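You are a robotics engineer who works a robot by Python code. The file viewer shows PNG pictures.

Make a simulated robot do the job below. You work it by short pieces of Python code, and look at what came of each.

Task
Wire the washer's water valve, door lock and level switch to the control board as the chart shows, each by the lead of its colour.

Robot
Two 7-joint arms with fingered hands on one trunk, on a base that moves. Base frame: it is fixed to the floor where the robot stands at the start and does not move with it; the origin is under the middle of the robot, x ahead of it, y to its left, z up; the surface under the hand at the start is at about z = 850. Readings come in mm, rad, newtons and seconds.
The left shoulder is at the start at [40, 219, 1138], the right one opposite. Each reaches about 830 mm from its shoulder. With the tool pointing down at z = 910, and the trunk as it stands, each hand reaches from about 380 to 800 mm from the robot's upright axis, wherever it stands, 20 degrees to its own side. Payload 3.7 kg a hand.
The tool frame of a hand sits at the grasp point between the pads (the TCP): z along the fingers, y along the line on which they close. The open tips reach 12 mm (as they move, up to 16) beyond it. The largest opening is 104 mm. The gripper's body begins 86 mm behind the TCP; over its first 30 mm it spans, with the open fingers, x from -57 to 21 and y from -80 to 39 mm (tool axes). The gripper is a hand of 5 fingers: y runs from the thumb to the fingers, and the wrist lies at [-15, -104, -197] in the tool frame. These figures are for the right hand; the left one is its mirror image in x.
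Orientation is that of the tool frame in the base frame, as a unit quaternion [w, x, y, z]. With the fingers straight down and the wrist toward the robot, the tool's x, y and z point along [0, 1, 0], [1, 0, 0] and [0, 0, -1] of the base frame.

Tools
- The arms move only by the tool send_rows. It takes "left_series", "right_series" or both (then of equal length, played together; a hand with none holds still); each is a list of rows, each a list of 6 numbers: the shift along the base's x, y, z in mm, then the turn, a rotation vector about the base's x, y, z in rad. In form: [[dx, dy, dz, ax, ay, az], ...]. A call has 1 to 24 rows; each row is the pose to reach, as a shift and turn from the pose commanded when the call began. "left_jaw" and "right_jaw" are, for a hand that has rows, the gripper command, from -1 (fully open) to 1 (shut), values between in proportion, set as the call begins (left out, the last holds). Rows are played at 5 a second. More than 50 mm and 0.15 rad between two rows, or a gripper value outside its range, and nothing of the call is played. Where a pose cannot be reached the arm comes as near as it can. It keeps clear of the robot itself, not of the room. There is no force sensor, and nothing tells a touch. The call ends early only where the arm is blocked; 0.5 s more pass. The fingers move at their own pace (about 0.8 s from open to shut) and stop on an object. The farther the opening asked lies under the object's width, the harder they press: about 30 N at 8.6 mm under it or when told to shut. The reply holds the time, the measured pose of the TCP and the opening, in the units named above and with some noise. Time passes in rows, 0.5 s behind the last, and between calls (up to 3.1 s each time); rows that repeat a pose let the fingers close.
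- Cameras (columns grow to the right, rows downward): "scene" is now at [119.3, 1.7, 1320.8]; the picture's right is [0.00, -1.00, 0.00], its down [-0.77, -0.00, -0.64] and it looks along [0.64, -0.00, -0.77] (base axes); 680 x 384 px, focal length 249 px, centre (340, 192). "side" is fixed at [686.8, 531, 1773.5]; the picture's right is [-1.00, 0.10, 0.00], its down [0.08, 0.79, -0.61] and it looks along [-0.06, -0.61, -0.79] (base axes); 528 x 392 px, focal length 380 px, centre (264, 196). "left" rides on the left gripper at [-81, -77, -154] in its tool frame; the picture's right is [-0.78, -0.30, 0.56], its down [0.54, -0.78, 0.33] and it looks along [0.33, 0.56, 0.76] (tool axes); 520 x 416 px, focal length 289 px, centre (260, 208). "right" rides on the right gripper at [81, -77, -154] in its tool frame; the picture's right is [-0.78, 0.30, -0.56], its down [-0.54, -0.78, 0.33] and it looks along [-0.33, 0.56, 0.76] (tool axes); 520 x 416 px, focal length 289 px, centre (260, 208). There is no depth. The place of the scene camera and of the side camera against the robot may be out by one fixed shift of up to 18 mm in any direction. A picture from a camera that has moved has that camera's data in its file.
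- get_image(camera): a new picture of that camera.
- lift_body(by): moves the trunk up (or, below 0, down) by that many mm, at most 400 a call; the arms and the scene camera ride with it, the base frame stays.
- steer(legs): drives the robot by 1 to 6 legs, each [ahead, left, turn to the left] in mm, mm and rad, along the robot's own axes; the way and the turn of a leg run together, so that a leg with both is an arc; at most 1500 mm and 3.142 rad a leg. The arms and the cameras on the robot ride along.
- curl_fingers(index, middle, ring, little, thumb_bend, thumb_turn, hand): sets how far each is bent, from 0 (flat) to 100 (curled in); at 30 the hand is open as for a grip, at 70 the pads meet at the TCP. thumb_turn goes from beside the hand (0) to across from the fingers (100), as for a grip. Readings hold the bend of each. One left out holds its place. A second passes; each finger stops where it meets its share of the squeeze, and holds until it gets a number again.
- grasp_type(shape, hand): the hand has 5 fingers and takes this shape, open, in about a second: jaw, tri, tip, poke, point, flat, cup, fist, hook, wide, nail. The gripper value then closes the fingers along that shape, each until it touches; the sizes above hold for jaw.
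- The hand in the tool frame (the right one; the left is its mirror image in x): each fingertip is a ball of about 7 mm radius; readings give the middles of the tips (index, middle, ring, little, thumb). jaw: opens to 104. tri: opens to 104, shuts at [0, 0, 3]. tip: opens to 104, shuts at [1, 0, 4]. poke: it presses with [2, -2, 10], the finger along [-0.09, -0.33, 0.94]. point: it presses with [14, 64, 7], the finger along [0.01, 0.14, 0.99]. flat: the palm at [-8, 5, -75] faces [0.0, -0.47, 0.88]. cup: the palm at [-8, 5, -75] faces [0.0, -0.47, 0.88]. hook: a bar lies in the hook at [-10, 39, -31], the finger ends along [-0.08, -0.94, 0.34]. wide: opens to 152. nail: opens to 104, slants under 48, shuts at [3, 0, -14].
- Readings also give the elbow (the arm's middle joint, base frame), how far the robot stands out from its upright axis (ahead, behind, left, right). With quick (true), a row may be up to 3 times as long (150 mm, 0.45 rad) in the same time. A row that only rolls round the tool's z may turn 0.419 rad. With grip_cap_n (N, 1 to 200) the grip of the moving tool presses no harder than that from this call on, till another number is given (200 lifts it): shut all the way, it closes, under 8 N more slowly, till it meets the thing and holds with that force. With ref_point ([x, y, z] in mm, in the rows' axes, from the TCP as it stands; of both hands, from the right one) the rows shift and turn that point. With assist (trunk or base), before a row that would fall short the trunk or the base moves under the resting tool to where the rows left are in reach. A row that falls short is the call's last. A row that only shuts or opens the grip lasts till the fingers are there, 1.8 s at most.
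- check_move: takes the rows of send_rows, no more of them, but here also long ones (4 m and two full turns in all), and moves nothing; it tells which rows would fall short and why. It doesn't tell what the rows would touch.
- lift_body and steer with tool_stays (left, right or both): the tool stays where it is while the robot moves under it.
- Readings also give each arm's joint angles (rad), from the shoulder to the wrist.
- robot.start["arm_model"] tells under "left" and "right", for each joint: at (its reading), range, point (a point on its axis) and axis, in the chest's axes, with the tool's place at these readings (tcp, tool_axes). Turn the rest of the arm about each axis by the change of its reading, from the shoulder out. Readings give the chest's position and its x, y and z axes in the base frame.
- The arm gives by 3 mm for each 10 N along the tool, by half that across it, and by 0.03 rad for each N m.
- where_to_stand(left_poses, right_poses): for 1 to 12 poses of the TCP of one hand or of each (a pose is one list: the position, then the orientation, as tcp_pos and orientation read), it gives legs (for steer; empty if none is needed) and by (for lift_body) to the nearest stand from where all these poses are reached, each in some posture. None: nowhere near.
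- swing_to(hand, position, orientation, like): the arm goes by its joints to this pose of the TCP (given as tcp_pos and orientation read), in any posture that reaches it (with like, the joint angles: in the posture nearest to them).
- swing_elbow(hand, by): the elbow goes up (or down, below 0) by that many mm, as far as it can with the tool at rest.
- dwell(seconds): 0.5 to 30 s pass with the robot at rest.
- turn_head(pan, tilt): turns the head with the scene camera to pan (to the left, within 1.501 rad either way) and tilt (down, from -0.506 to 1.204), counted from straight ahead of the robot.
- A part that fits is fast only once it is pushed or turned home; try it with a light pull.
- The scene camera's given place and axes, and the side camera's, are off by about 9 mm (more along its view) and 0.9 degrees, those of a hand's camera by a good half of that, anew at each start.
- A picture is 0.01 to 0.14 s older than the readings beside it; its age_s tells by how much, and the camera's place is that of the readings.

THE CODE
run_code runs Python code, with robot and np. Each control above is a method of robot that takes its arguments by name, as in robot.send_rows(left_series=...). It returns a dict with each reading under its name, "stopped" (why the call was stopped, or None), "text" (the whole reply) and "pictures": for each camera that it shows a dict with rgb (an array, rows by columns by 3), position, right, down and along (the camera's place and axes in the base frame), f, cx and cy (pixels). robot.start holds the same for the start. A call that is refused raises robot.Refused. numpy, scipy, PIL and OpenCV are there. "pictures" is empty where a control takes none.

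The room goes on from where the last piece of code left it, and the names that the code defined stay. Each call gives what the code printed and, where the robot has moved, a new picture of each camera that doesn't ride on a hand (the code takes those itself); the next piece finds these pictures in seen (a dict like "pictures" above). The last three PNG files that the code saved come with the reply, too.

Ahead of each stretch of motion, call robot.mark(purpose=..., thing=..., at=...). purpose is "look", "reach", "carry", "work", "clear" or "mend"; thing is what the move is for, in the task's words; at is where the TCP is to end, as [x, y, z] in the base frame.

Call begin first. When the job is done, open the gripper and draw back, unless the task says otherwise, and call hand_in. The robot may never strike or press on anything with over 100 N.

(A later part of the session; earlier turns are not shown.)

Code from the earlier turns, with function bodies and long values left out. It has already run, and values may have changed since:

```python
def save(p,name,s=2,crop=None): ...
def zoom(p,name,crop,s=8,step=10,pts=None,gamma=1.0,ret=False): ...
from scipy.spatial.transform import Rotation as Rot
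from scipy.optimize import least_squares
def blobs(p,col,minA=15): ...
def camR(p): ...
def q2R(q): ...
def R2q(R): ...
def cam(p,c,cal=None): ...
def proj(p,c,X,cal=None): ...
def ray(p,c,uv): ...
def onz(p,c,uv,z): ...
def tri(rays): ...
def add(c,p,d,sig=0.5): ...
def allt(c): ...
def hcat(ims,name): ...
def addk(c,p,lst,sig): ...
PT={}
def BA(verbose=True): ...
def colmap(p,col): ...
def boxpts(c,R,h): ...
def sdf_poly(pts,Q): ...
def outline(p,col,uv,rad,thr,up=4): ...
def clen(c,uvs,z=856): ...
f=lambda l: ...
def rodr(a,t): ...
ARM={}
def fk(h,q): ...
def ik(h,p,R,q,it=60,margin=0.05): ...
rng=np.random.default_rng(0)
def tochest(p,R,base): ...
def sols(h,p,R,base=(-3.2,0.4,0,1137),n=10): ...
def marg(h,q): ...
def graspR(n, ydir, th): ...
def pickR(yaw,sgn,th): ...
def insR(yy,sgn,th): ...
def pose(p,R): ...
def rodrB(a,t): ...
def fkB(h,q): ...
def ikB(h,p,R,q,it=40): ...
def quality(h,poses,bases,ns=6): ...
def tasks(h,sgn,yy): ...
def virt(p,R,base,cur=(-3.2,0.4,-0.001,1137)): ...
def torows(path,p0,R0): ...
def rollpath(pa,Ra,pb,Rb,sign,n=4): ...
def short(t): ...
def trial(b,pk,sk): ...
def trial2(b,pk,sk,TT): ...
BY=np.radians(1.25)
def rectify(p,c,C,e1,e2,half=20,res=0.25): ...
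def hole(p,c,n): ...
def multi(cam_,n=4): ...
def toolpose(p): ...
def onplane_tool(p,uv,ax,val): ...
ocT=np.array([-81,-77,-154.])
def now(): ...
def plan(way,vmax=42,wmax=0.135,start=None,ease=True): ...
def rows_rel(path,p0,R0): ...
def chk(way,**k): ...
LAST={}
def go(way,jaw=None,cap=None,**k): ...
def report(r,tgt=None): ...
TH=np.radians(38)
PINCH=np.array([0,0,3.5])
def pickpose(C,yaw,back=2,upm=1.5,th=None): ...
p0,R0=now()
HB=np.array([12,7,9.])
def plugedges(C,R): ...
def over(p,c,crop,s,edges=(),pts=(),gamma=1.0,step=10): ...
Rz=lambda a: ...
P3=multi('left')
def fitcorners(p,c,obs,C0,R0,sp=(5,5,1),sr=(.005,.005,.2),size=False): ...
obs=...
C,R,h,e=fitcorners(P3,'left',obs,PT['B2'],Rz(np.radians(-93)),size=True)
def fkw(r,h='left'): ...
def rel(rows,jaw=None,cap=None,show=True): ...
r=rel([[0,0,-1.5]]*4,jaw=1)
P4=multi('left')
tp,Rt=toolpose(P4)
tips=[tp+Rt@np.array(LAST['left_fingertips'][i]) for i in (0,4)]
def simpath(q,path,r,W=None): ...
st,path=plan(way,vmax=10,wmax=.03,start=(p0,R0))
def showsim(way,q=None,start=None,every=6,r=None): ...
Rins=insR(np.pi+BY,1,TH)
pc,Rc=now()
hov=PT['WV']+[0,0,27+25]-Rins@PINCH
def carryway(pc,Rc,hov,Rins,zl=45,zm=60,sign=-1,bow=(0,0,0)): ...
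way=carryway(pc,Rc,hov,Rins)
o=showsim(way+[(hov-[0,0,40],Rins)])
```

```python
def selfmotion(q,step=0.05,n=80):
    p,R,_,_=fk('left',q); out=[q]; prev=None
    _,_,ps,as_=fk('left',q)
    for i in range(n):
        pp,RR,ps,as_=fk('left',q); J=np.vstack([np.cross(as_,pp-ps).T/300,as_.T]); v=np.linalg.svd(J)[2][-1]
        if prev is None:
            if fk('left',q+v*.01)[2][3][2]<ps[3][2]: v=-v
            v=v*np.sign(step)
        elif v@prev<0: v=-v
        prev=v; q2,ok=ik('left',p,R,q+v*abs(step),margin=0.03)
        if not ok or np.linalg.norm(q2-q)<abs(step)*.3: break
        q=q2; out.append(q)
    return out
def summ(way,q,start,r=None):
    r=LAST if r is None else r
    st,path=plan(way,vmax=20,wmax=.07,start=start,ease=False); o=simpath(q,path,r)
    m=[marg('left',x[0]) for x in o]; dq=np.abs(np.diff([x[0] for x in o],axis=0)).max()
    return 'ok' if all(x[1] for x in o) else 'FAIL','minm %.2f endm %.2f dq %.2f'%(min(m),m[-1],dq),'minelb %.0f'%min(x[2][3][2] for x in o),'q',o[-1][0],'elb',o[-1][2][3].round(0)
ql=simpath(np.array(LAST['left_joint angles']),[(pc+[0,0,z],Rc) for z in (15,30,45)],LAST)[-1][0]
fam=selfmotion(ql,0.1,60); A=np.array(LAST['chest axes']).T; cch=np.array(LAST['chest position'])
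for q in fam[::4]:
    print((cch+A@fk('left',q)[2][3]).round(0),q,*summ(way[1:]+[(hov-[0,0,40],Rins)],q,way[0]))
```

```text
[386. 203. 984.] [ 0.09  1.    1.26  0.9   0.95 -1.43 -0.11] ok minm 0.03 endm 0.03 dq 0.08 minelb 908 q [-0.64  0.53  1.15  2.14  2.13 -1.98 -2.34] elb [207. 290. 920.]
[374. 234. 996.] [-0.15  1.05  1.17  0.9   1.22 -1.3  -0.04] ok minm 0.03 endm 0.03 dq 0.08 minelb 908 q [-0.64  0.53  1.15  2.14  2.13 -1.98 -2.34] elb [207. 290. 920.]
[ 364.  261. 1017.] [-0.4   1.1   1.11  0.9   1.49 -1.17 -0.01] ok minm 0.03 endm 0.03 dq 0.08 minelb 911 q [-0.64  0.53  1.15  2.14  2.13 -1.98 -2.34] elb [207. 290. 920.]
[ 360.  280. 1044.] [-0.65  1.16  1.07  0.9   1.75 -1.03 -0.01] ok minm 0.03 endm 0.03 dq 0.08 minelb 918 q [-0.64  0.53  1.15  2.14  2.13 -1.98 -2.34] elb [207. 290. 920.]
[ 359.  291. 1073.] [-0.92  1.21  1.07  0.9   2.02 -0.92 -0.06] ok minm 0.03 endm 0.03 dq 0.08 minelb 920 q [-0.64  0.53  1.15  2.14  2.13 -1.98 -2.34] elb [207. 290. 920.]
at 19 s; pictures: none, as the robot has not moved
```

```python
def families(p,R,r=None,N=300):
    r=LAST if r is None else r
    A=np.array(r['chest axes']).T; c=np.array(r['chest position']); m=ARM['left']
    q0=rng.uniform(m['rng'][:,0],m['rng'][:,1],(N,7))
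    q,ok,mg,ps=ikB('left',np.tile(A.T@(p-c),(N,1)),np.tile(A.T@R,(N,1,1)),q0,60)
    out=[]
    for i in np.argsort(-mg):
        if ok[i] and all(np.abs(q[i]-x[0]).max()>0.7 for x in out): out.append((q[i],mg[i],c+ps[i]@A.T))
    return out
for n in ['WV','D','A','DL','C','LS']:
    print(n)
    for q,m,ps in families(PT[n]+[0,0,25],Rins): print('   ',q,'%.2f'%m,ps[3].round(0))
print('B2')
for q,m,ps in families(pc+[0,0,45],Rc): print('   ',q,'%.2f'%m,ps[3].round(0))
print('shoulder',cch+A@fk('left',ql)[2][1])
```

```text
WV
    [ 2.36  0.59  1.98  2.16  0.77  1.5  -1.43] 0.36 [ 405.   20. 1312.]
    [ 2.28  0.56  1.98  2.16 -2.33 -1.56  1.65] 0.36 [ 409.    0. 1300.]
    [ 0.8   2.24 -1.57  2.16 -0.23  1.13 -0.22] 0.33 [ 291.  319. 1263.]
    [-0.86  0.63  1.16  2.16 -0.92  1.79  0.71] 0.22 [213. 330. 973.]
    [-0.83  0.62  1.16  2.16  2.21 -1.81 -2.41] 0.20 [213. 325. 965.]
    [ 1.85  2.37 -1.93  2.16  2.37 -1.5  -2.69] 0.19 [ 227.  367. 1072.]
    [-0.38  2.41 -1.19  2.16 -2.6  -1.27  2.01] 0.15 [ 381.  116. 1343.]
    [ 0.88  2.24 -1.6   2.16  2.86 -1.14  2.98] 0.00 [ 286.  328. 1252.]
D
    [ 1.26  1.54 -1.5   1.66 -0.5   1.13  0.41] 0.85 [ 423.  218. 1130.]
    [ 0.52  1.53 -0.74  1.66 -0.53  1.15  0.44] 0.85 [ 422.  219. 1122.]
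    [-0.48  1.74  0.08  1.66 -0.26  1.07  0.22] 0.67 [ 428.  202. 1178.]
    [ 0.02  1.18  0.13  1.66  2.19 -1.41 -2.41] 0.60 [ 401.  209. 1018.]
    [ 0.38  1.52 -0.58  1.66  2.6  -1.15 -2.69] 0.27 [ 422.  220. 1119.]
    [ 2.07  0.27  2.33  1.66  1.27  1.75 -0.88] 0.23 [ 375. -106. 1270.]
    [ 1.09  1.54 -1.32  1.66  2.64 -1.14 -2.73] 0.22 [ 423.  218. 1129.]
    [ 2.08  0.28  2.35  1.66 -1.89 -1.73  2.27] 0.22 [ 376. -101. 1273.]
    [-0.68  2.35 -0.38  1.66 -2.49 -1.2   2.64] 0.21 [ 419.   67. 1296.]
    [-0.72  1.63  0.43  1.66  2.73 -1.11 -2.79] 0.14 [ 425.  214. 1147.]
A
    [ 1.09  1.9  -1.51  1.71 -0.36  1.34  0.09] 0.66 [ 359.  297. 1178.]
    [ 2.36  0.67  2.21  1.71  0.8   1.61 -1.  ] 0.36 [ 415.   35. 1300.]
    [ 2.28  0.62  2.18  1.71 -2.27 -1.68  2.08] 0.33 [ 416.   11. 1291.]
    [-0.69  1.03  0.91  1.71 -0.89  1.7   0.58] 0.31 [ 330.  293. 1014.]
    [ 2.11  2.   -2.11  1.71  2.41 -1.55 -2.7 ] 0.30 [ 338.  309. 1069.]
    [-0.61  0.99  0.89  1.71  2.21 -1.75 -2.52] 0.26 [328. 285. 999.]
    [-0.5   2.31 -0.88  1.71 -2.57 -1.43  2.35] 0.25 [ 407.  111. 1310.]
DL
    [ 1.8   1.86 -2.04  2.19  2.42 -0.96 -2.53] 0.32 [ 363.  296. 1112.]
    [ 1.36  1.83 -1.69  2.19 -0.58  0.88  0.48] 0.32 [ 371.  289. 1148.]
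    [ 0.21  1.97 -0.81  2.19 -0.05  0.76 -0.04] 0.32 [ 388.  239. 1247.]
    [-0.39  0.84  0.62  2.19  1.99 -1.5  -2.13] 0.32 [313. 252. 943.]
    [-0.51  0.94  0.63  2.19 -1.08  1.37  0.95] 0.32 [324. 272. 976.]
    [ 2.22  0.22  2.33  2.19 -1.95 -1.57  1.92] 0.23 [ 350.  -98. 1313.]
    [ 2.24  0.23  2.34  2.19  1.18  1.55 -1.22] 0.23 [ 352.  -94. 1316.]
    [-0.36  2.34 -0.62  2.19 -2.5  -0.91  2.43] 0.22 [ 390.  120. 1331.]
C
    [ 1.12  1.67 -1.41  1.71 -0.44  1.18  0.31] 0.81 [ 403.  250. 1146.]
    [ 0.42  1.72 -0.81  1.71 -0.32  1.15  0.2 ] 0.81 [ 407.  241. 1174.]
    [-0.41  1.24  0.48  1.71 -0.84  1.41  0.63] 0.59 [ 385.  251. 1044.]
    [-0.24  1.1   0.46  1.71  2.17 -1.54 -2.42] 0.47 [ 376.  237. 1002.]
    [ 2.15  0.4   2.31  1.71 -2.02 -1.7   2.19] 0.25 [ 393.  -64. 1284.]
    [ 1.81  1.69 -2.03  1.71  2.61 -1.22 -2.76] 0.25 [ 400.  255. 1125.]
    [-0.59  2.33 -0.55  1.71 -2.52 -1.26  2.55] 0.23 [ 414.   87. 1304.]
    [ 2.17  0.42  2.33  1.71  1.1   1.67 -0.94] 0.23 [ 395.  -57. 1287.]
LS
    [ 0.69  1.25 -0.8   1.97  2.16 -0.87 -2.17] 0.55 [ 437.  161. 1060.]
    [ 1.21  1.33 -1.41  1.97 -0.77  0.74  0.83] 0.55 [ 446.  158. 1107.]
    [ 0.62  1.23 -0.7   1.97 -1.02  0.9   1.  ] 0.55 [ 434.  161. 1050.]
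    [-0.82  2.11  0.3   1.97  0.21  0.58 -0.  ] 0.34 [ 443.  101. 1239.]
    [-0.74  2.4   0.02  1.97 -2.37 -0.73  2.68] 0.16 [ 417.   39. 1297.]
    [ 2.1  -0.16  2.47  1.97 -1.54 -1.69  2.28] 0.09 [ 264. -189. 1283.]
    [ 2.1  -0.16  2.48  1.97  1.6   1.69 -0.86] 0.09 [ 264. -188. 1283.]
    [-1.13  1.89  0.78  1.97  2.78 -0.6  -2.65] 0.02 [ 451.  139. 1173.]
B2
    [-0.24  1.07  1.14  0.9   1.33 -1.25 -0.02] 0.76 [ 370.  245. 1003.]
    [-0.06  1.84 -1.2   0.9   0.78  0.81  2.28] 0.73 [ 410.  228. 1203.]
    [-0.32  1.87 -1.12  0.9  -2.14 -0.88 -0.94] 0.69 [ 419.  209. 1208.]
    [ 1.68  1.04  1.96  0.9  -1.03 -1.39 -0.95] 0.61 [ 459.  102. 1147.]
    [1.97 1.1  2.03 0.9  1.81 1.25 2.13] 0.53 [ 453.  126. 1178.]
    [ 2.07  1.9  -2.05  0.9   2.18 -0.86 -0.1 ] 0.51 [ 361.  294. 1089.]
    [ 0.46  0.95  1.42  0.9   0.5  -1.58 -0.28] 0.43 [411. 151. 989.]
    [ 0.91  1.8  -1.63  0.9   0.03  0.71  2.61] 0.39 [ 383.  274. 1169.]
    [ 0.36  0.96  1.37  0.9  -2.51  1.55  2.92] 0.08 [404. 165. 985.]
shoulder [ 143.34   67.37 1137.93]
at 19 s; pictures: none, as the robot has not moved
```

```python
def jline(qa,qb,n=12,r=None):
    r=LAST if r is None else r
    A=np.array(r['chest axes']).T; c=np.array(r['chest position'])
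    for t in np.linspace(0,1,n+1):
        q=qa+(qb-qa)*t; p,R,ps,_=fk('left',q); p=c+A@p; R=A@R; ps=c+ps@A.T
        print('tcp',p.round(0),'nose',R@np.array([-np.cos(TH),0,np.sin(TH)]),'elb',ps[3].round(0),'wr',ps[5].round(0),'cam',(p+R@ocT).round(0))
def ikw(p,R,q,r=None):
    r=LAST if r is None else r
    A=np.array(r['chest axes']).T; c=np.array(r['chest position']); return ik('left',A.T@(p-c),A.T@R,q,it=100)
qa=simpath(ql,[(pc+[-20,0,z],Rc) for z in (60,80,100)],LAST)[-1][0]
for like in ([0.8,2.24,-1.57,2.16,-0.23,1.13,-0.22],[1.5,2.24,-1.8,2.16,-0.6,1.3,0.2],[0.1,2.3,-1.3,2.16,0.3,1.1,-0.7],[2.36,0.59,1.98,2.16,0.77,1.5,-1.43]):
    qb,ok=ikw(hov+[0,0,40],Rins,like); print(qa,qb,ok); jline(qa,qb,8)
```

```text
[ 0.05  1.01  1.31  1.08  0.95 -1.56  0.03] [ 0.8   2.39 -1.39  2.19 -0.16  1.28 -0.1 ] True
tcp [729. 166. 964.] nose [-0.05 -1.   -0.  ] elb [384. 210. 987.] wr [ 632.  304. 1112.] cam [ 654.  201. 1136.]
tcp [ 808.  134. 1091.] nose [ 0.08 -0.92 -0.38] elb [ 409.  210. 1037.] wr [ 640.  211. 1217.] cam [ 663.  105. 1210.]
tcp [ 830.   67. 1235.] nose [ 0.3  -0.75 -0.59] elb [ 420.  215. 1088.] wr [ 619.  122. 1284.] cam [ 646.   22. 1251.]
tcp [ 790.  -36. 1335.] nose [ 0.49 -0.59 -0.64] elb [ 420.  224. 1138.] wr [ 587.   52. 1307.] cam [ 618.  -38. 1255.]
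tcp [ 715. -138. 1346.] nose [ 0.59 -0.49 -0.64] elb [ 407.  239. 1184.] wr [ 559.   13. 1294.] cam [ 592.  -62. 1223.]
tcp [ 635. -190. 1268.] nose [ 0.59 -0.41 -0.7 ] elb [ 383.  258. 1224.] wr [ 539.   11. 1259.] cam [ 569.  -42. 1169.]
tcp [ 556. -165. 1149.] nose [ 0.5  -0.29 -0.82] elb [ 348.  280. 1256.] wr [ 520.   45. 1215.] cam [ 541.   20. 1111.]
tcp [ 462.  -79. 1046.] nose [ 0.3  -0.13 -0.94] elb [ 304.  302. 1280.] wr [ 491.  104. 1171.] cam [ 492.  108. 1062.]
tcp [341.  23. 997.] nose [ 0. -0. -1.] elb [ 251.  323. 1293.] wr [ 442.  171. 1130.] cam [ 414.  195. 1028.]
[ 0.05  1.01  1.31  1.08  0.95 -1.56  0.03] [ 1.46  2.35 -1.57  2.19 -0.49  1.44  0.39] True
tcp [729. 166. 964.] nose [-0.05 -1.   -0.  ] elb [384. 210. 987.] wr [ 632.  304. 1112.] cam [ 654.  201. 1136.]
tcp [ 815.  133. 1110.] nose [ 0.14 -0.94 -0.31] elb [ 413.  203. 1037.] wr [ 639.  211. 1224.] cam [ 667.  106. 1226.]
tcp [ 826.   79. 1288.] nose [ 0.37 -0.83 -0.41] elb [ 425.  206. 1090.] wr [ 610.  133. 1305.] cam [ 643.   30. 1295.]
tcp [ 763.   -5. 1422.] nose [ 0.53 -0.75 -0.4 ] elb [ 421.  222. 1137.] wr [ 570.   78. 1345.] cam [ 603.  -23. 1322.]
tcp [ 671.  -94. 1453.] nose [ 0.58 -0.7  -0.43] elb [ 403.  247. 1175.] wr [ 538.   51. 1347.] cam [ 568.  -43. 1302.]
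tcp [ 593. -147. 1378.] nose [ 0.56 -0.61 -0.56] elb [ 372.  279. 1198.] wr [ 519.   56. 1320.] cam [ 545.  -19. 1246.]
tcp [ 532. -133. 1242.] nose [ 0.47 -0.45 -0.76] elb [ 331.  315. 1205.] wr [ 504.   87. 1271.] cam [ 521.   44. 1173.]
tcp [ 455.  -63. 1101.] nose [ 0.28 -0.22 -0.94] elb [ 283.  348. 1192.] wr [ 482.  132. 1206.] cam [ 479.  126. 1098.]
tcp [341.  23. 997.] nose [ 0. -0. -1.] elb [ 231.  372. 1161.] wr [ 442.  171. 1130.] cam [ 414.  195. 1028.]
[ 0.05  1.01  1.31  1.08  0.95 -1.56  0.03] [ 0.16  2.52 -1.29  2.19  0.25  1.3  -0.67] True
tcp [729. 166. 964.] nose [-0.05 -1.   -0.  ] elb [384. 210. 987.] wr [ 632.  304. 1112.] cam [ 654.  201. 1136.]
tcp [ 804.  134. 1080.] nose [ 0.03 -0.89 -0.46] elb [ 405.  219. 1040.] wr [ 641.  209. 1214.] cam [ 657.  103. 1197.]
tcp [ 829.   50. 1195.] nose [ 0.21 -0.64 -0.74] elb [ 417.  224. 1094.] wr [ 625.  109. 1266.] cam [ 643.   16. 1213.]
tcp [ 799.  -70. 1255.] nose [ 0.42 -0.39 -0.82] elb [ 419.  226. 1148.] wr [ 598.   28. 1268.] cam [ 622.  -44. 1190.]
tcp [ 730. -175. 1228.] nose [ 0.56 -0.25 -0.79] elb [ 411.  227. 1201.] wr [ 572.  -17. 1234.] cam [ 601.  -64. 1141.]
tcp [ 643. -212. 1134.] nose [ 0.58 -0.19 -0.79] elb [ 395.  225. 1252.] wr [ 549.  -16. 1186.] cam [ 579.  -40. 1085.]
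tcp [ 549. -165. 1033.] nose [ 0.49 -0.13 -0.86] elb [ 370.  222. 1299.] wr [ 526.   27. 1146.] cam [ 547.   25. 1039.]
tcp [448. -68. 981.] nose [ 0.29 -0.05 -0.96] elb [ 336.  215. 1343.] wr [ 494.   96. 1126.] cam [ 494.  113. 1019.]
tcp [341.  23. 997.] nose [-0.  0. -1.] elb [ 294.  206. 1381.] wr [ 442.  171. 1130.] cam [ 414.  195. 1028.]
[ 0.05  1.01  1.31  1.08  0.95 -1.56  0.03] [ 2.46  0.42  1.81  2.19  0.68  1.68 -1.38] True
tcp [729. 166. 964.] nose [-0.05 -1.   -0.  ] elb [384. 210. 987.] wr [ 632.  304. 1112.] cam [ 654.  201. 1136.]
tcp [ 800.  184. 1094.] nose [ 0.14 -0.97  0.19] elb [401. 162. 978.] wr [ 612.  300. 1129.] cam [ 634.  208. 1183.]
tcp [ 796.  274. 1213.] nose [ 0.37 -0.79  0.49] elb [420. 108. 988.] wr [ 587.  298. 1137.] cam [ 611.  230. 1219.]
tcp [ 722.  399. 1251.] nose [ 0.51 -0.36  0.78] elb [ 437.   56. 1018.] wr [ 560.  294. 1137.] cam [ 585.  267. 1239.]
tcp [ 610.  487. 1184.] nose [0.49 0.25 0.84] elb [ 448.   10. 1068.] wr [ 534.  284. 1129.] cam [ 552.  313. 1233.]
tcp [ 504.  478. 1052.] nose [0.34 0.8  0.5 ] elb [ 448.  -22. 1133.] wr [ 510.  265. 1120.] cam [ 514.  347. 1191.]
tcp [427. 360. 938.] nose [ 0.17  0.98 -0.13] elb [ 435.  -36. 1209.] wr [ 489.  237. 1115.] cam [ 476.  345. 1121.]
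tcp [379. 181. 913.] nose [ 0.06  0.66 -0.75] elb [ 408.  -30. 1285.] wr [ 467.  204. 1118.] cam [ 443.  290. 1055.]
tcp [341.  22. 997.] nose [ 0.  0. -1.] elb [ 365.   -3. 1354.] wr [ 442.  171. 1130.] cam [ 414.  195. 1028.]
at 19 s; pictures: none, as the robot has not moved
```

```python
hovD=PT['D']+[0,0,27+22]-Rins@PINCH
def carryway(pc,Rc,hov,Rins,zl=45,zm=60,sign=-1,bow=(0,0,0),ph=1.0,ze=25):
    a=pc+[0,0,zl]; b=hov+[0,0,ze]
    rv=Rot.from_matrix(Rins@Rc.T).as_rotvec(); an=np.linalg.norm(rv); ax=rv/an
    if sign and np.sign(ax[2])!=sign: ax=-ax; an=2*np.pi-an
    w=[(a,Rc)]
    for t in np.linspace(0,1,7)[1:]:
        w.append((a+(b-a)*t+(np.array([0,0,zm])+bow)*max(np.sin(np.pi*t),0)**.7,Rot.from_rotvec(ax*an*t**ph).as_matrix()@Rc))
    return w+[(hov,Rins)]
qn=np.array(LAST['left_joint angles'])
for zm in (50,100):
  for bow in [(0,0,0),(50,-50,0),(-50,50,0)]:
    for ph in (0.7,1,1.5):
        w=carryway(pc,Rc,hovD,Rins,zm=zm,bow=bow,ph=ph); print(zm,bow,ph,*summ(w+[(hovD-[0,0,36],Rins)],qn,(pc,Rc)))
```

```text
50 (0, 0, 0) 0.7 ok minm 0.03 endm 0.06 dq 0.07 minelb 903 q [ 0.25  0.65  0.47  1.66  1.7  -1.95 -2.22] elb [353. 111. 903.]
50 (0, 0, 0) 1 ok minm 0.03 endm 0.06 dq 0.07 minelb 903 q [ 0.25  0.65  0.47  1.66  1.7  -1.95 -2.22] elb [353. 111. 903.]
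50 (0, 0, 0) 1.5 ok minm 0.03 endm 0.06 dq 0.11 minelb 892 q [ 0.25  0.65  0.47  1.66  1.7  -1.95 -2.22] elb [354. 111. 903.]
50 (50, -50, 0) 0.7 ok minm 0.03 endm 0.06 dq 0.08 minelb 903 q [ 0.25  0.65  0.47  1.66  1.7  -1.95 -2.22] elb [353. 111. 903.]
50 (50, -50, 0) 1 ok minm 0.03 endm 0.06 dq 0.06 minelb 903 q [ 0.25  0.65  0.47  1.66  1.7  -1.95 -2.22] elb [354. 111. 903.]
50 (50, -50, 0) 1.5 ok minm 0.03 endm 0.06 dq 0.07 minelb 903 q [ 0.25  0.65  0.47  1.66  1.7  -1.95 -2.22] elb [354. 111. 903.]
50 (-50, 50, 0) 0.7 ok minm 0.03 endm 0.10 dq 0.08 minelb 908 q [ 0.23  0.68  0.45  1.66  1.73 -1.91 -2.23] elb [356. 119. 908.]
50 (-50, 50, 0) 1 ok minm 0.03 endm 0.06 dq 0.07 minelb 896 q [ 0.25  0.65  0.47  1.66  1.7  -1.95 -2.22] elb [354. 111. 903.]
50 (-50, 50, 0) 1.5 ok minm 0.03 endm 0.06 dq 0.12 minelb 877 q [ 0.25  0.65  0.47  1.66  1.7  -1.95 -2.22] elb [354. 111. 903.]
100 (0, 0, 0) 0.7 ok minm 0.03 endm 0.06 dq 0.08 minelb 903 q [ 0.25  0.65  0.47  1.66  1.7  -1.95 -2.22] elb [353. 111. 903.]
100 (0, 0, 0) 1 ok minm 0.03 endm 0.06 dq 0.08 minelb 904 q [ 0.25  0.65  0.47  1.66  1.7  -1.95 -2.22] elb [354. 111. 904.]
100 (0, 0, 0) 1.5 ok minm 0.03 endm 0.06 dq 0.10 minelb 903 q [ 0.25  0.65  0.47  1.66  1.7  -1.95 -2.22] elb [353. 111. 903.]
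100 (50, -50, 0) 0.7 ok minm 0.03 endm 0.06 dq 0.08 minelb 904 q [ 0.25  0.65  0.47  1.66  1.7  -1.95 -2.22] elb [354. 111. 904.]
100 (50, -50, 0) 1 ok minm 0.03 endm 0.06 dq 0.08 minelb 904 q [ 0.25  0.65  0.47  1.66  1.7  -1.95 -2.22] elb [354. 111. 904.]
100 (50, -50, 0) 1.5 ok minm 0.03 endm 0.06 dq 0.07 minelb 903 q [ 0.25  0.65  0.47  1.66  1.7  -1.95 -2.22] elb [354. 111. 903.]
100 (-50, 50, 0) 0.7 ok minm 0.03 endm 0.10 dq 0.08 minelb 908 q [ 0.23  0.68  0.45  1.66  1.73 -1.91 -2.23] elb [356. 119. 908.]
100 (-50, 50, 0) 1 ok minm 0.03 endm 0.06 dq 0.08 minelb 903 q [ 0.25  0.65  0.47  1.66  1.7  -1.95 -2.22] elb [353. 111. 903.]
100 (-50, 50, 0) 1.5 ok minm 0.03 endm 0.06 dq 0.11 minelb 897 q [ 0.25  0.65  0.47  1.66  1.7  -1.95 -2.22] elb [353. 111. 903.]
at 19 s; pictures: none, as the robot has not moved
```

```python
for hv,likes in ((hovD,([-0.4,1.4,0.4,1.66,2.5,-1.2,-2.6],[0.02,1.18,0.13,1.66,2.19,-1.41,-2.41])),(hov,([-1.0,0.7,1.2,2.16,2.3,-1.7,-2.4],))):
  for like in likes:
    qb,ok=ikw(hv+[0,0,30],Rins,like); print(ql,qb,ok); jline(ql,qb,8)
    print('  then down:',*summ([(hv-[0,0,36],Rins)],qb,(hv+[0,0,30],Rins)))
```

```text
[ 0.09  1.    1.26  0.9   0.95 -1.43 -0.11] [-0.39  1.55  0.34  1.7   2.58 -1.23 -2.55] True
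tcp [748. 166. 909.] nose [-0.05 -1.   -0.  ] elb [386. 203. 984.] wr [ 652.  304. 1056.] cam [ 674.  200. 1081.]
tcp [753. 136. 962.] nose [-0.33 -0.91 -0.26] elb [ 390.  214. 1002.] wr [ 657.  276. 1108.] cam [ 640.  169. 1112.]
tcp [ 747.   92. 1003.] nose [-0.49 -0.69 -0.53] elb [ 394.  223. 1020.] wr [ 658.  236. 1149.] cam [ 609.  142. 1124.]
tcp [ 730.   38. 1029.] nose [-0.52 -0.41 -0.75] elb [ 398.  230. 1039.] wr [ 654.  189. 1176.] cam [ 587.  122. 1123.]
tcp [ 700.  -20. 1039.] nose [-0.43 -0.15 -0.89] elb [ 402.  234. 1058.] wr [ 646.  138. 1189.] cam [ 575.  104. 1114.]
tcp [ 656.  -75. 1036.] nose [-0.28  0.04 -0.96] elb [ 406.  236. 1077.] wr [ 634.   87. 1188.] cam [ 571.   83. 1099.]
tcp [ 600. -122. 1022.] nose [-0.12  0.11 -0.99] elb [ 410.  235. 1096.] wr [ 616.   41. 1174.] cam [ 567.   57. 1078.]
tcp [ 534. -156. 1003.] nose [-0.02  0.09 -1.  ] elb [ 414.  232. 1114.] wr [ 593.    2. 1150.] cam [ 558.   27. 1050.]
tcp [ 465. -175.  984.] nose [-0.  0. -1.] elb [ 418.  227. 1131.] wr [ 566.  -26. 1118.] cam [ 538.   -2. 1015.]
  then down: ok minm 0.07 endm 0.07 dq 0.10 minelb 1133 q [-0.59  1.67  0.23  1.66  2.8  -1.08 -2.87] elb [ 427.  209. 1157.]
[ 0.09  1.    1.26  0.9   0.95 -1.43 -0.11] [ 0.07  1.26  0.17  1.7   2.26 -1.44 -2.31] True
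tcp [748. 166. 909.] nose [-0.05 -1.   -0.  ] elb [386. 203. 984.] wr [ 652.  304. 1056.] cam [ 674.  200. 1081.]
tcp [748. 124. 946.] nose [-0.34 -0.92 -0.21] elb [391. 204. 992.] wr [ 659.  267. 1093.] cam [ 643.  160. 1101.]
tcp [738.  75. 975.] nose [-0.53 -0.73 -0.44] elb [ 395.  205. 1000.] wr [ 661.  225. 1122.] cam [ 612.  129. 1106.]
tcp [719.  23. 994.] nose [-0.6  -0.47 -0.65] elb [ 398.  206. 1008.] wr [ 658.  179. 1142.] cam [ 587.  107. 1102.]
tcp [ 690.  -29. 1004.] nose [-0.54 -0.21 -0.81] elb [ 401.  207. 1016.] wr [ 649.  132. 1154.] cam [ 570.   91. 1091.]
tcp [ 649.  -79. 1006.] nose [-0.41 -0.01 -0.91] elb [ 404.  208. 1023.] wr [ 636.   86. 1156.] cam [ 562.   74. 1077.]
tcp [ 597. -123. 1001.] nose [-0.23  0.1  -0.97] elb [ 407.  209. 1030.] wr [ 617.   43. 1150.] cam [ 557.   54. 1060.]
tcp [ 534. -155.  993.] nose [-0.08  0.09 -0.99] elb [ 409.  210. 1037.] wr [ 594.    5. 1137.] cam [ 551.   28. 1039.]
tcp [ 465. -175.  984.] nose [ 0. -0. -1.] elb [ 411.  211. 1044.] wr [ 566.  -26. 1118.] cam [ 538.   -2. 1015.]
  then down: ok minm 0.57 endm 0.57 dq 0.03 minelb 1015 q [-0.    1.16  0.13  1.66  2.18 -1.41 -2.43] elb [ 399.  211. 1015.]
[ 0.09  1.    1.26  0.9   0.95 -1.43 -0.11] [-1.    0.73  1.36  2.19  2.41 -1.74 -2.35] True
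tcp [748. 166. 909.] nose [-0.05 -1.   -0.  ] elb [386. 203. 984.] wr [ 652.  304. 1056.] cam [ 674.  200. 1081.]
tcp [723. 154. 926.] nose [-0.32 -0.93 -0.19] elb [370. 218. 974.] wr [ 635.  298. 1072.] cam [ 621.  191. 1082.]
tcp [692. 138. 939.] nose [-0.51 -0.76 -0.4 ] elb [352. 235. 967.] wr [ 615.  288. 1086.] cam [ 570.  190. 1075.]
tcp [655. 118. 949.] nose [-0.6  -0.52 -0.61] elb [333. 253. 963.] wr [ 593.  273. 1099.] cam [ 524.  196. 1064.]
tcp [610.  96. 957.] nose [-0.58 -0.25 -0.77] elb [313. 272. 964.] wr [ 568.  255. 1108.] cam [ 489.  208. 1051.]
tcp [556.  72. 963.] nose [-0.46 -0.03 -0.89] elb [293. 292. 970.] wr [ 541.  235. 1115.] cam [ 464.  219. 1040.]
tcp [493.  49. 968.] nose [-0.28  0.1  -0.96] elb [272. 311. 980.] wr [ 511.  214. 1119.] cam [ 447.  223. 1031.]
tcp [421.  32. 975.] nose [-0.1   0.1  -0.99] elb [252. 329. 994.] wr [ 478.  192. 1121.] cam [ 433.  215. 1024.]
tcp [341.  23. 987.] nose [-0. -0. -1.] elb [ 232.  346. 1013.] wr [ 442.  171. 1120.] cam [ 414.  195. 1018.]
  then down: ok minm 0.16 endm 0.18 dq 0.05 minelb 996 q [-0.97  0.66  1.15  2.15  2.24 -1.71 -2.52] elb [212. 343. 996.]
at 19 s; pictures: none, as the robot has not moved
```

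```python
robot.mark(purpose='carry',thing='blue lead plug to the water valve',at=[float(v) for v in hov])
r=rel([[0,0,z] for z in (6,15,28,40,46)])
P5=multi('left',2)
def swing(p,R,like):
    qb,ok=ikw(p,R,like)
    r=robot.swing_to(hand='left',position=[float(v) for v in p],orientation=R2q(R),like=[float(v) for v in qb])
    if r['stopped']: print('STOPPED',r['stopped'])
    LAST.update(r); report(r,(p,R)); return r
if 7<r['left_gripper_width']<15:
    hov=PT['WV']+[0,0,27+28]-Rins@PINCH
    r=swing(hov,Rins,[-0.95,0.7,1.25,2.16,2.3,-1.72,-2.4])
P6=multi('left'); S6=multi('scene')
save(P6,'a.png',2.5)
hcat([over(P5,'left',(210,210,320,320),6),over(P6,'left',(210,210,320,320),6)],'b.png')
zoom(S6,'c.png',(230,170,350,280),9)
```

```text
tcp [750.92 165.33 909.82] | read [749.1, 166.5, 910.9] w 10.7 q [0.089, 1.004, 1.264, 0.908, 0.951, -1.44, -0.096] elbow [387.8, 202.1, 983.2] tips [-0.9, 12.5, 3.7] [-0.5, -10.0, 2.0] chest [-59.5, -20.3, 1137.6] t 20.4
tcp [340.18  23.01 959.65] err [-0.67  0.5  -0.35] rot [ 0.09  0.08 -0.18] | read [340.8, 23.2, 960.3] w 10.7 q [-0.909, 0.679, 1.271, 2.185, 2.32, -1.778, -2.365] elbow [221.4, 333.4, 989.0] tips [-0.9, 12.5, 3.7] [-1.5, -10.7, 2.3] chest [-59.8, -20.3, 1136.5] t 24.6
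at 25 s; pictures: scene, side, a.png, b.png, c.png
```

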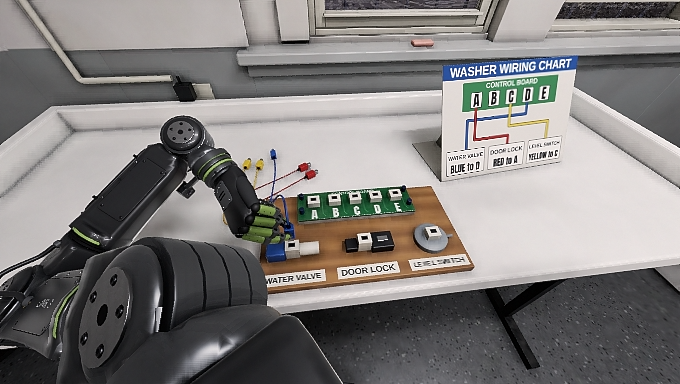

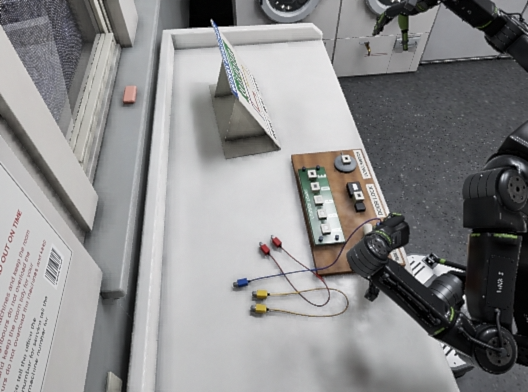

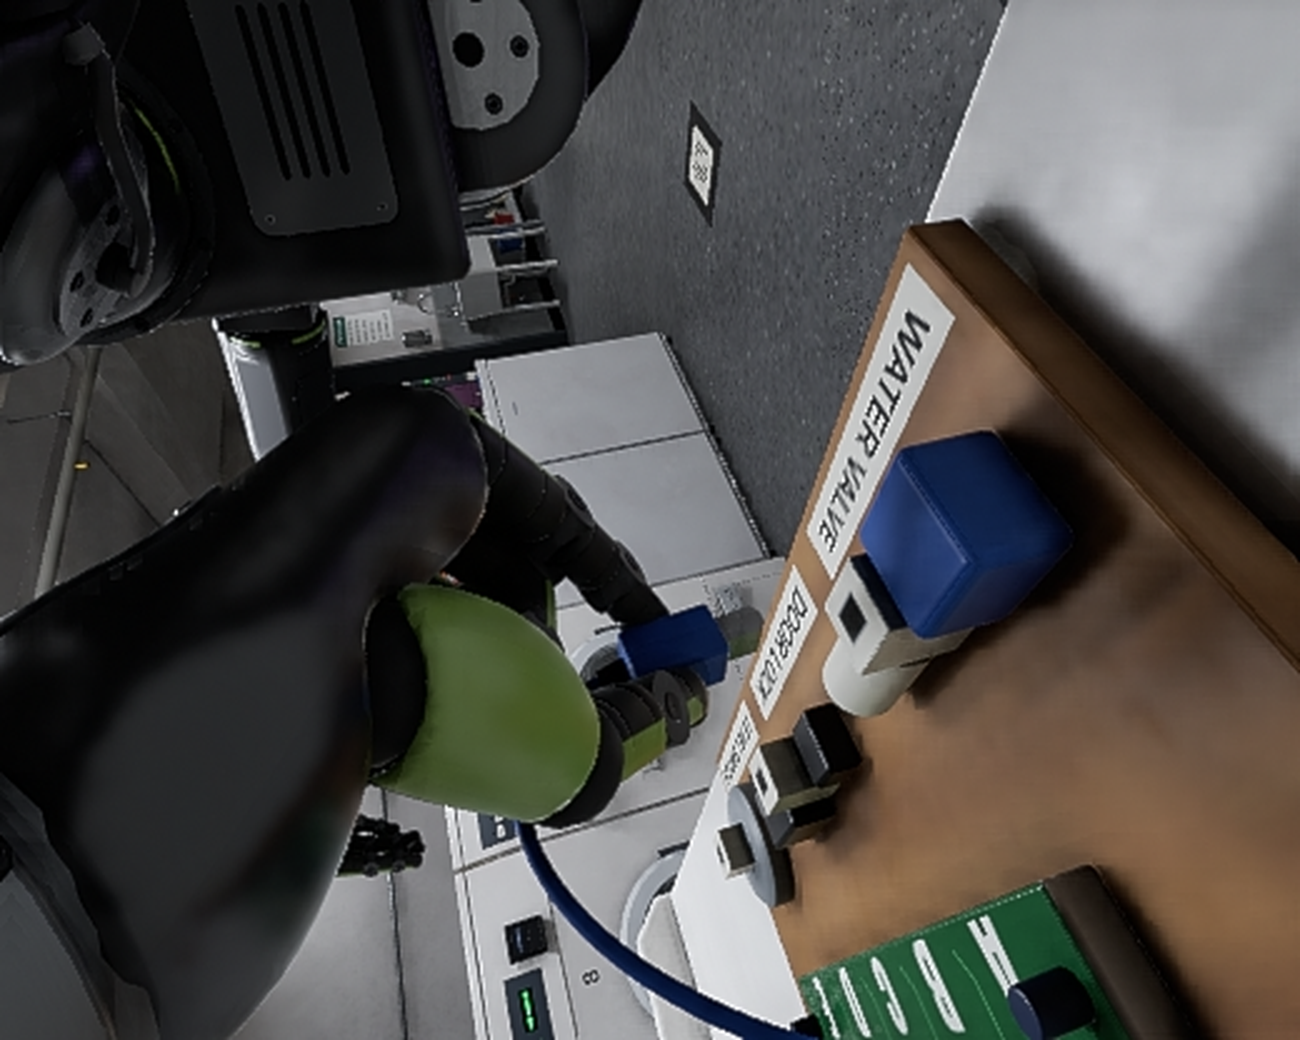

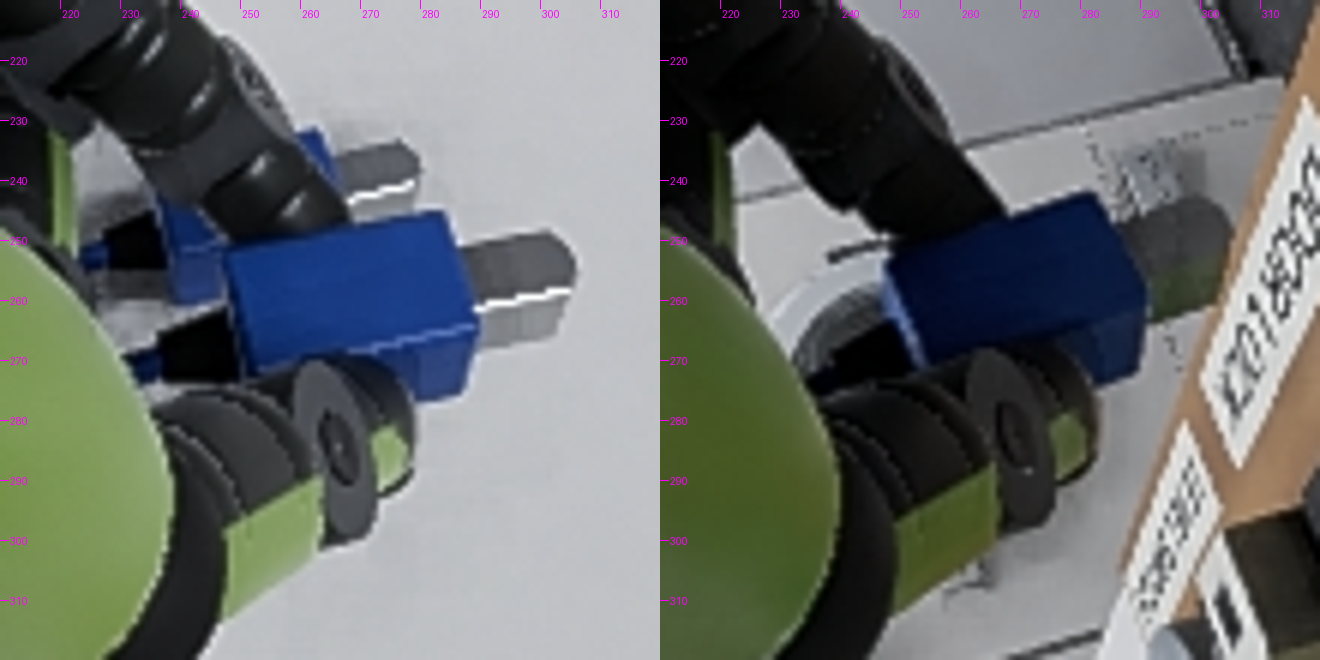

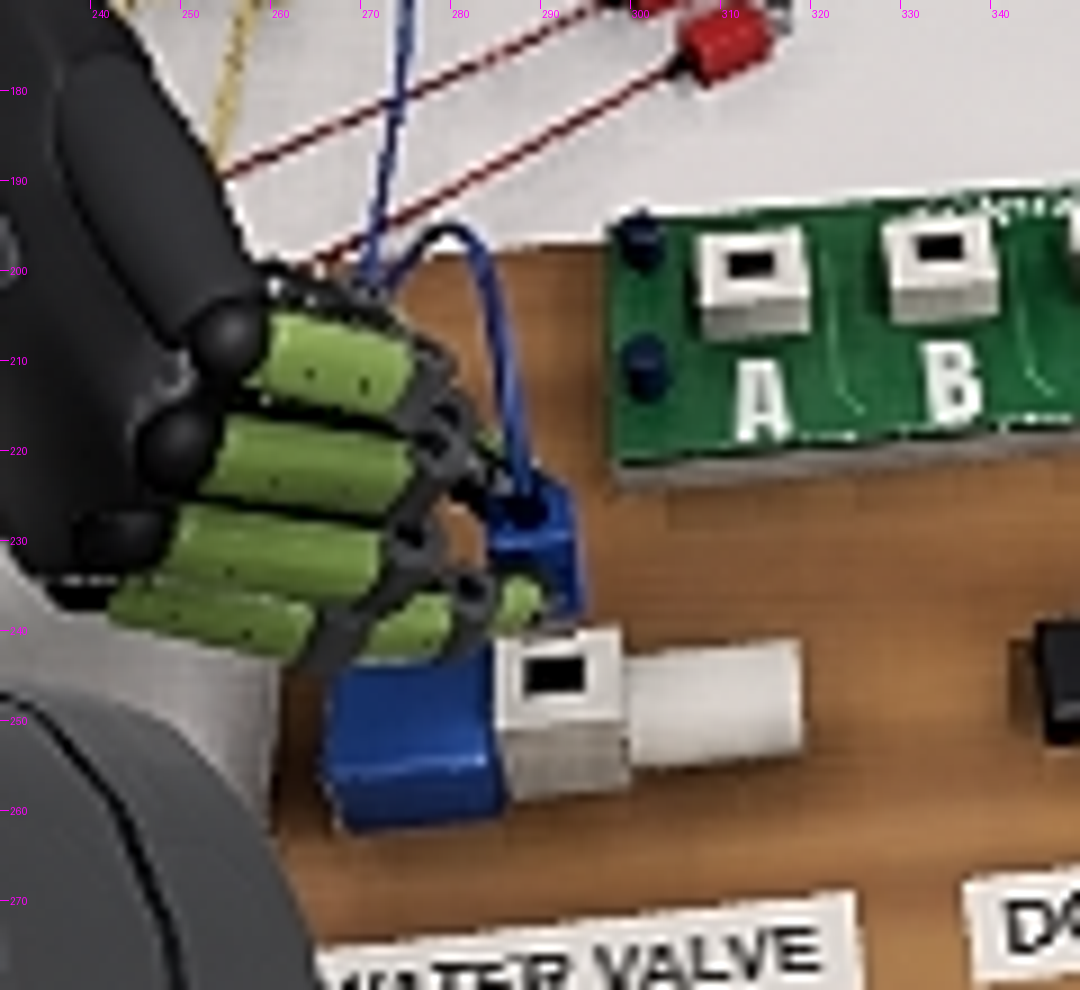

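```python
zoom(P6,'a.png',(235,215,375,295),12,5,gamma=0.6)
zoom(S6,'b.png',(272,212,308,262),22,2,gamma=0.7)
D6=multi('side'); zoom(D6,'c.png',(225,205,400,320),9)
```

```text
at 25 s; pictures: a.png, b.png, c.png
```

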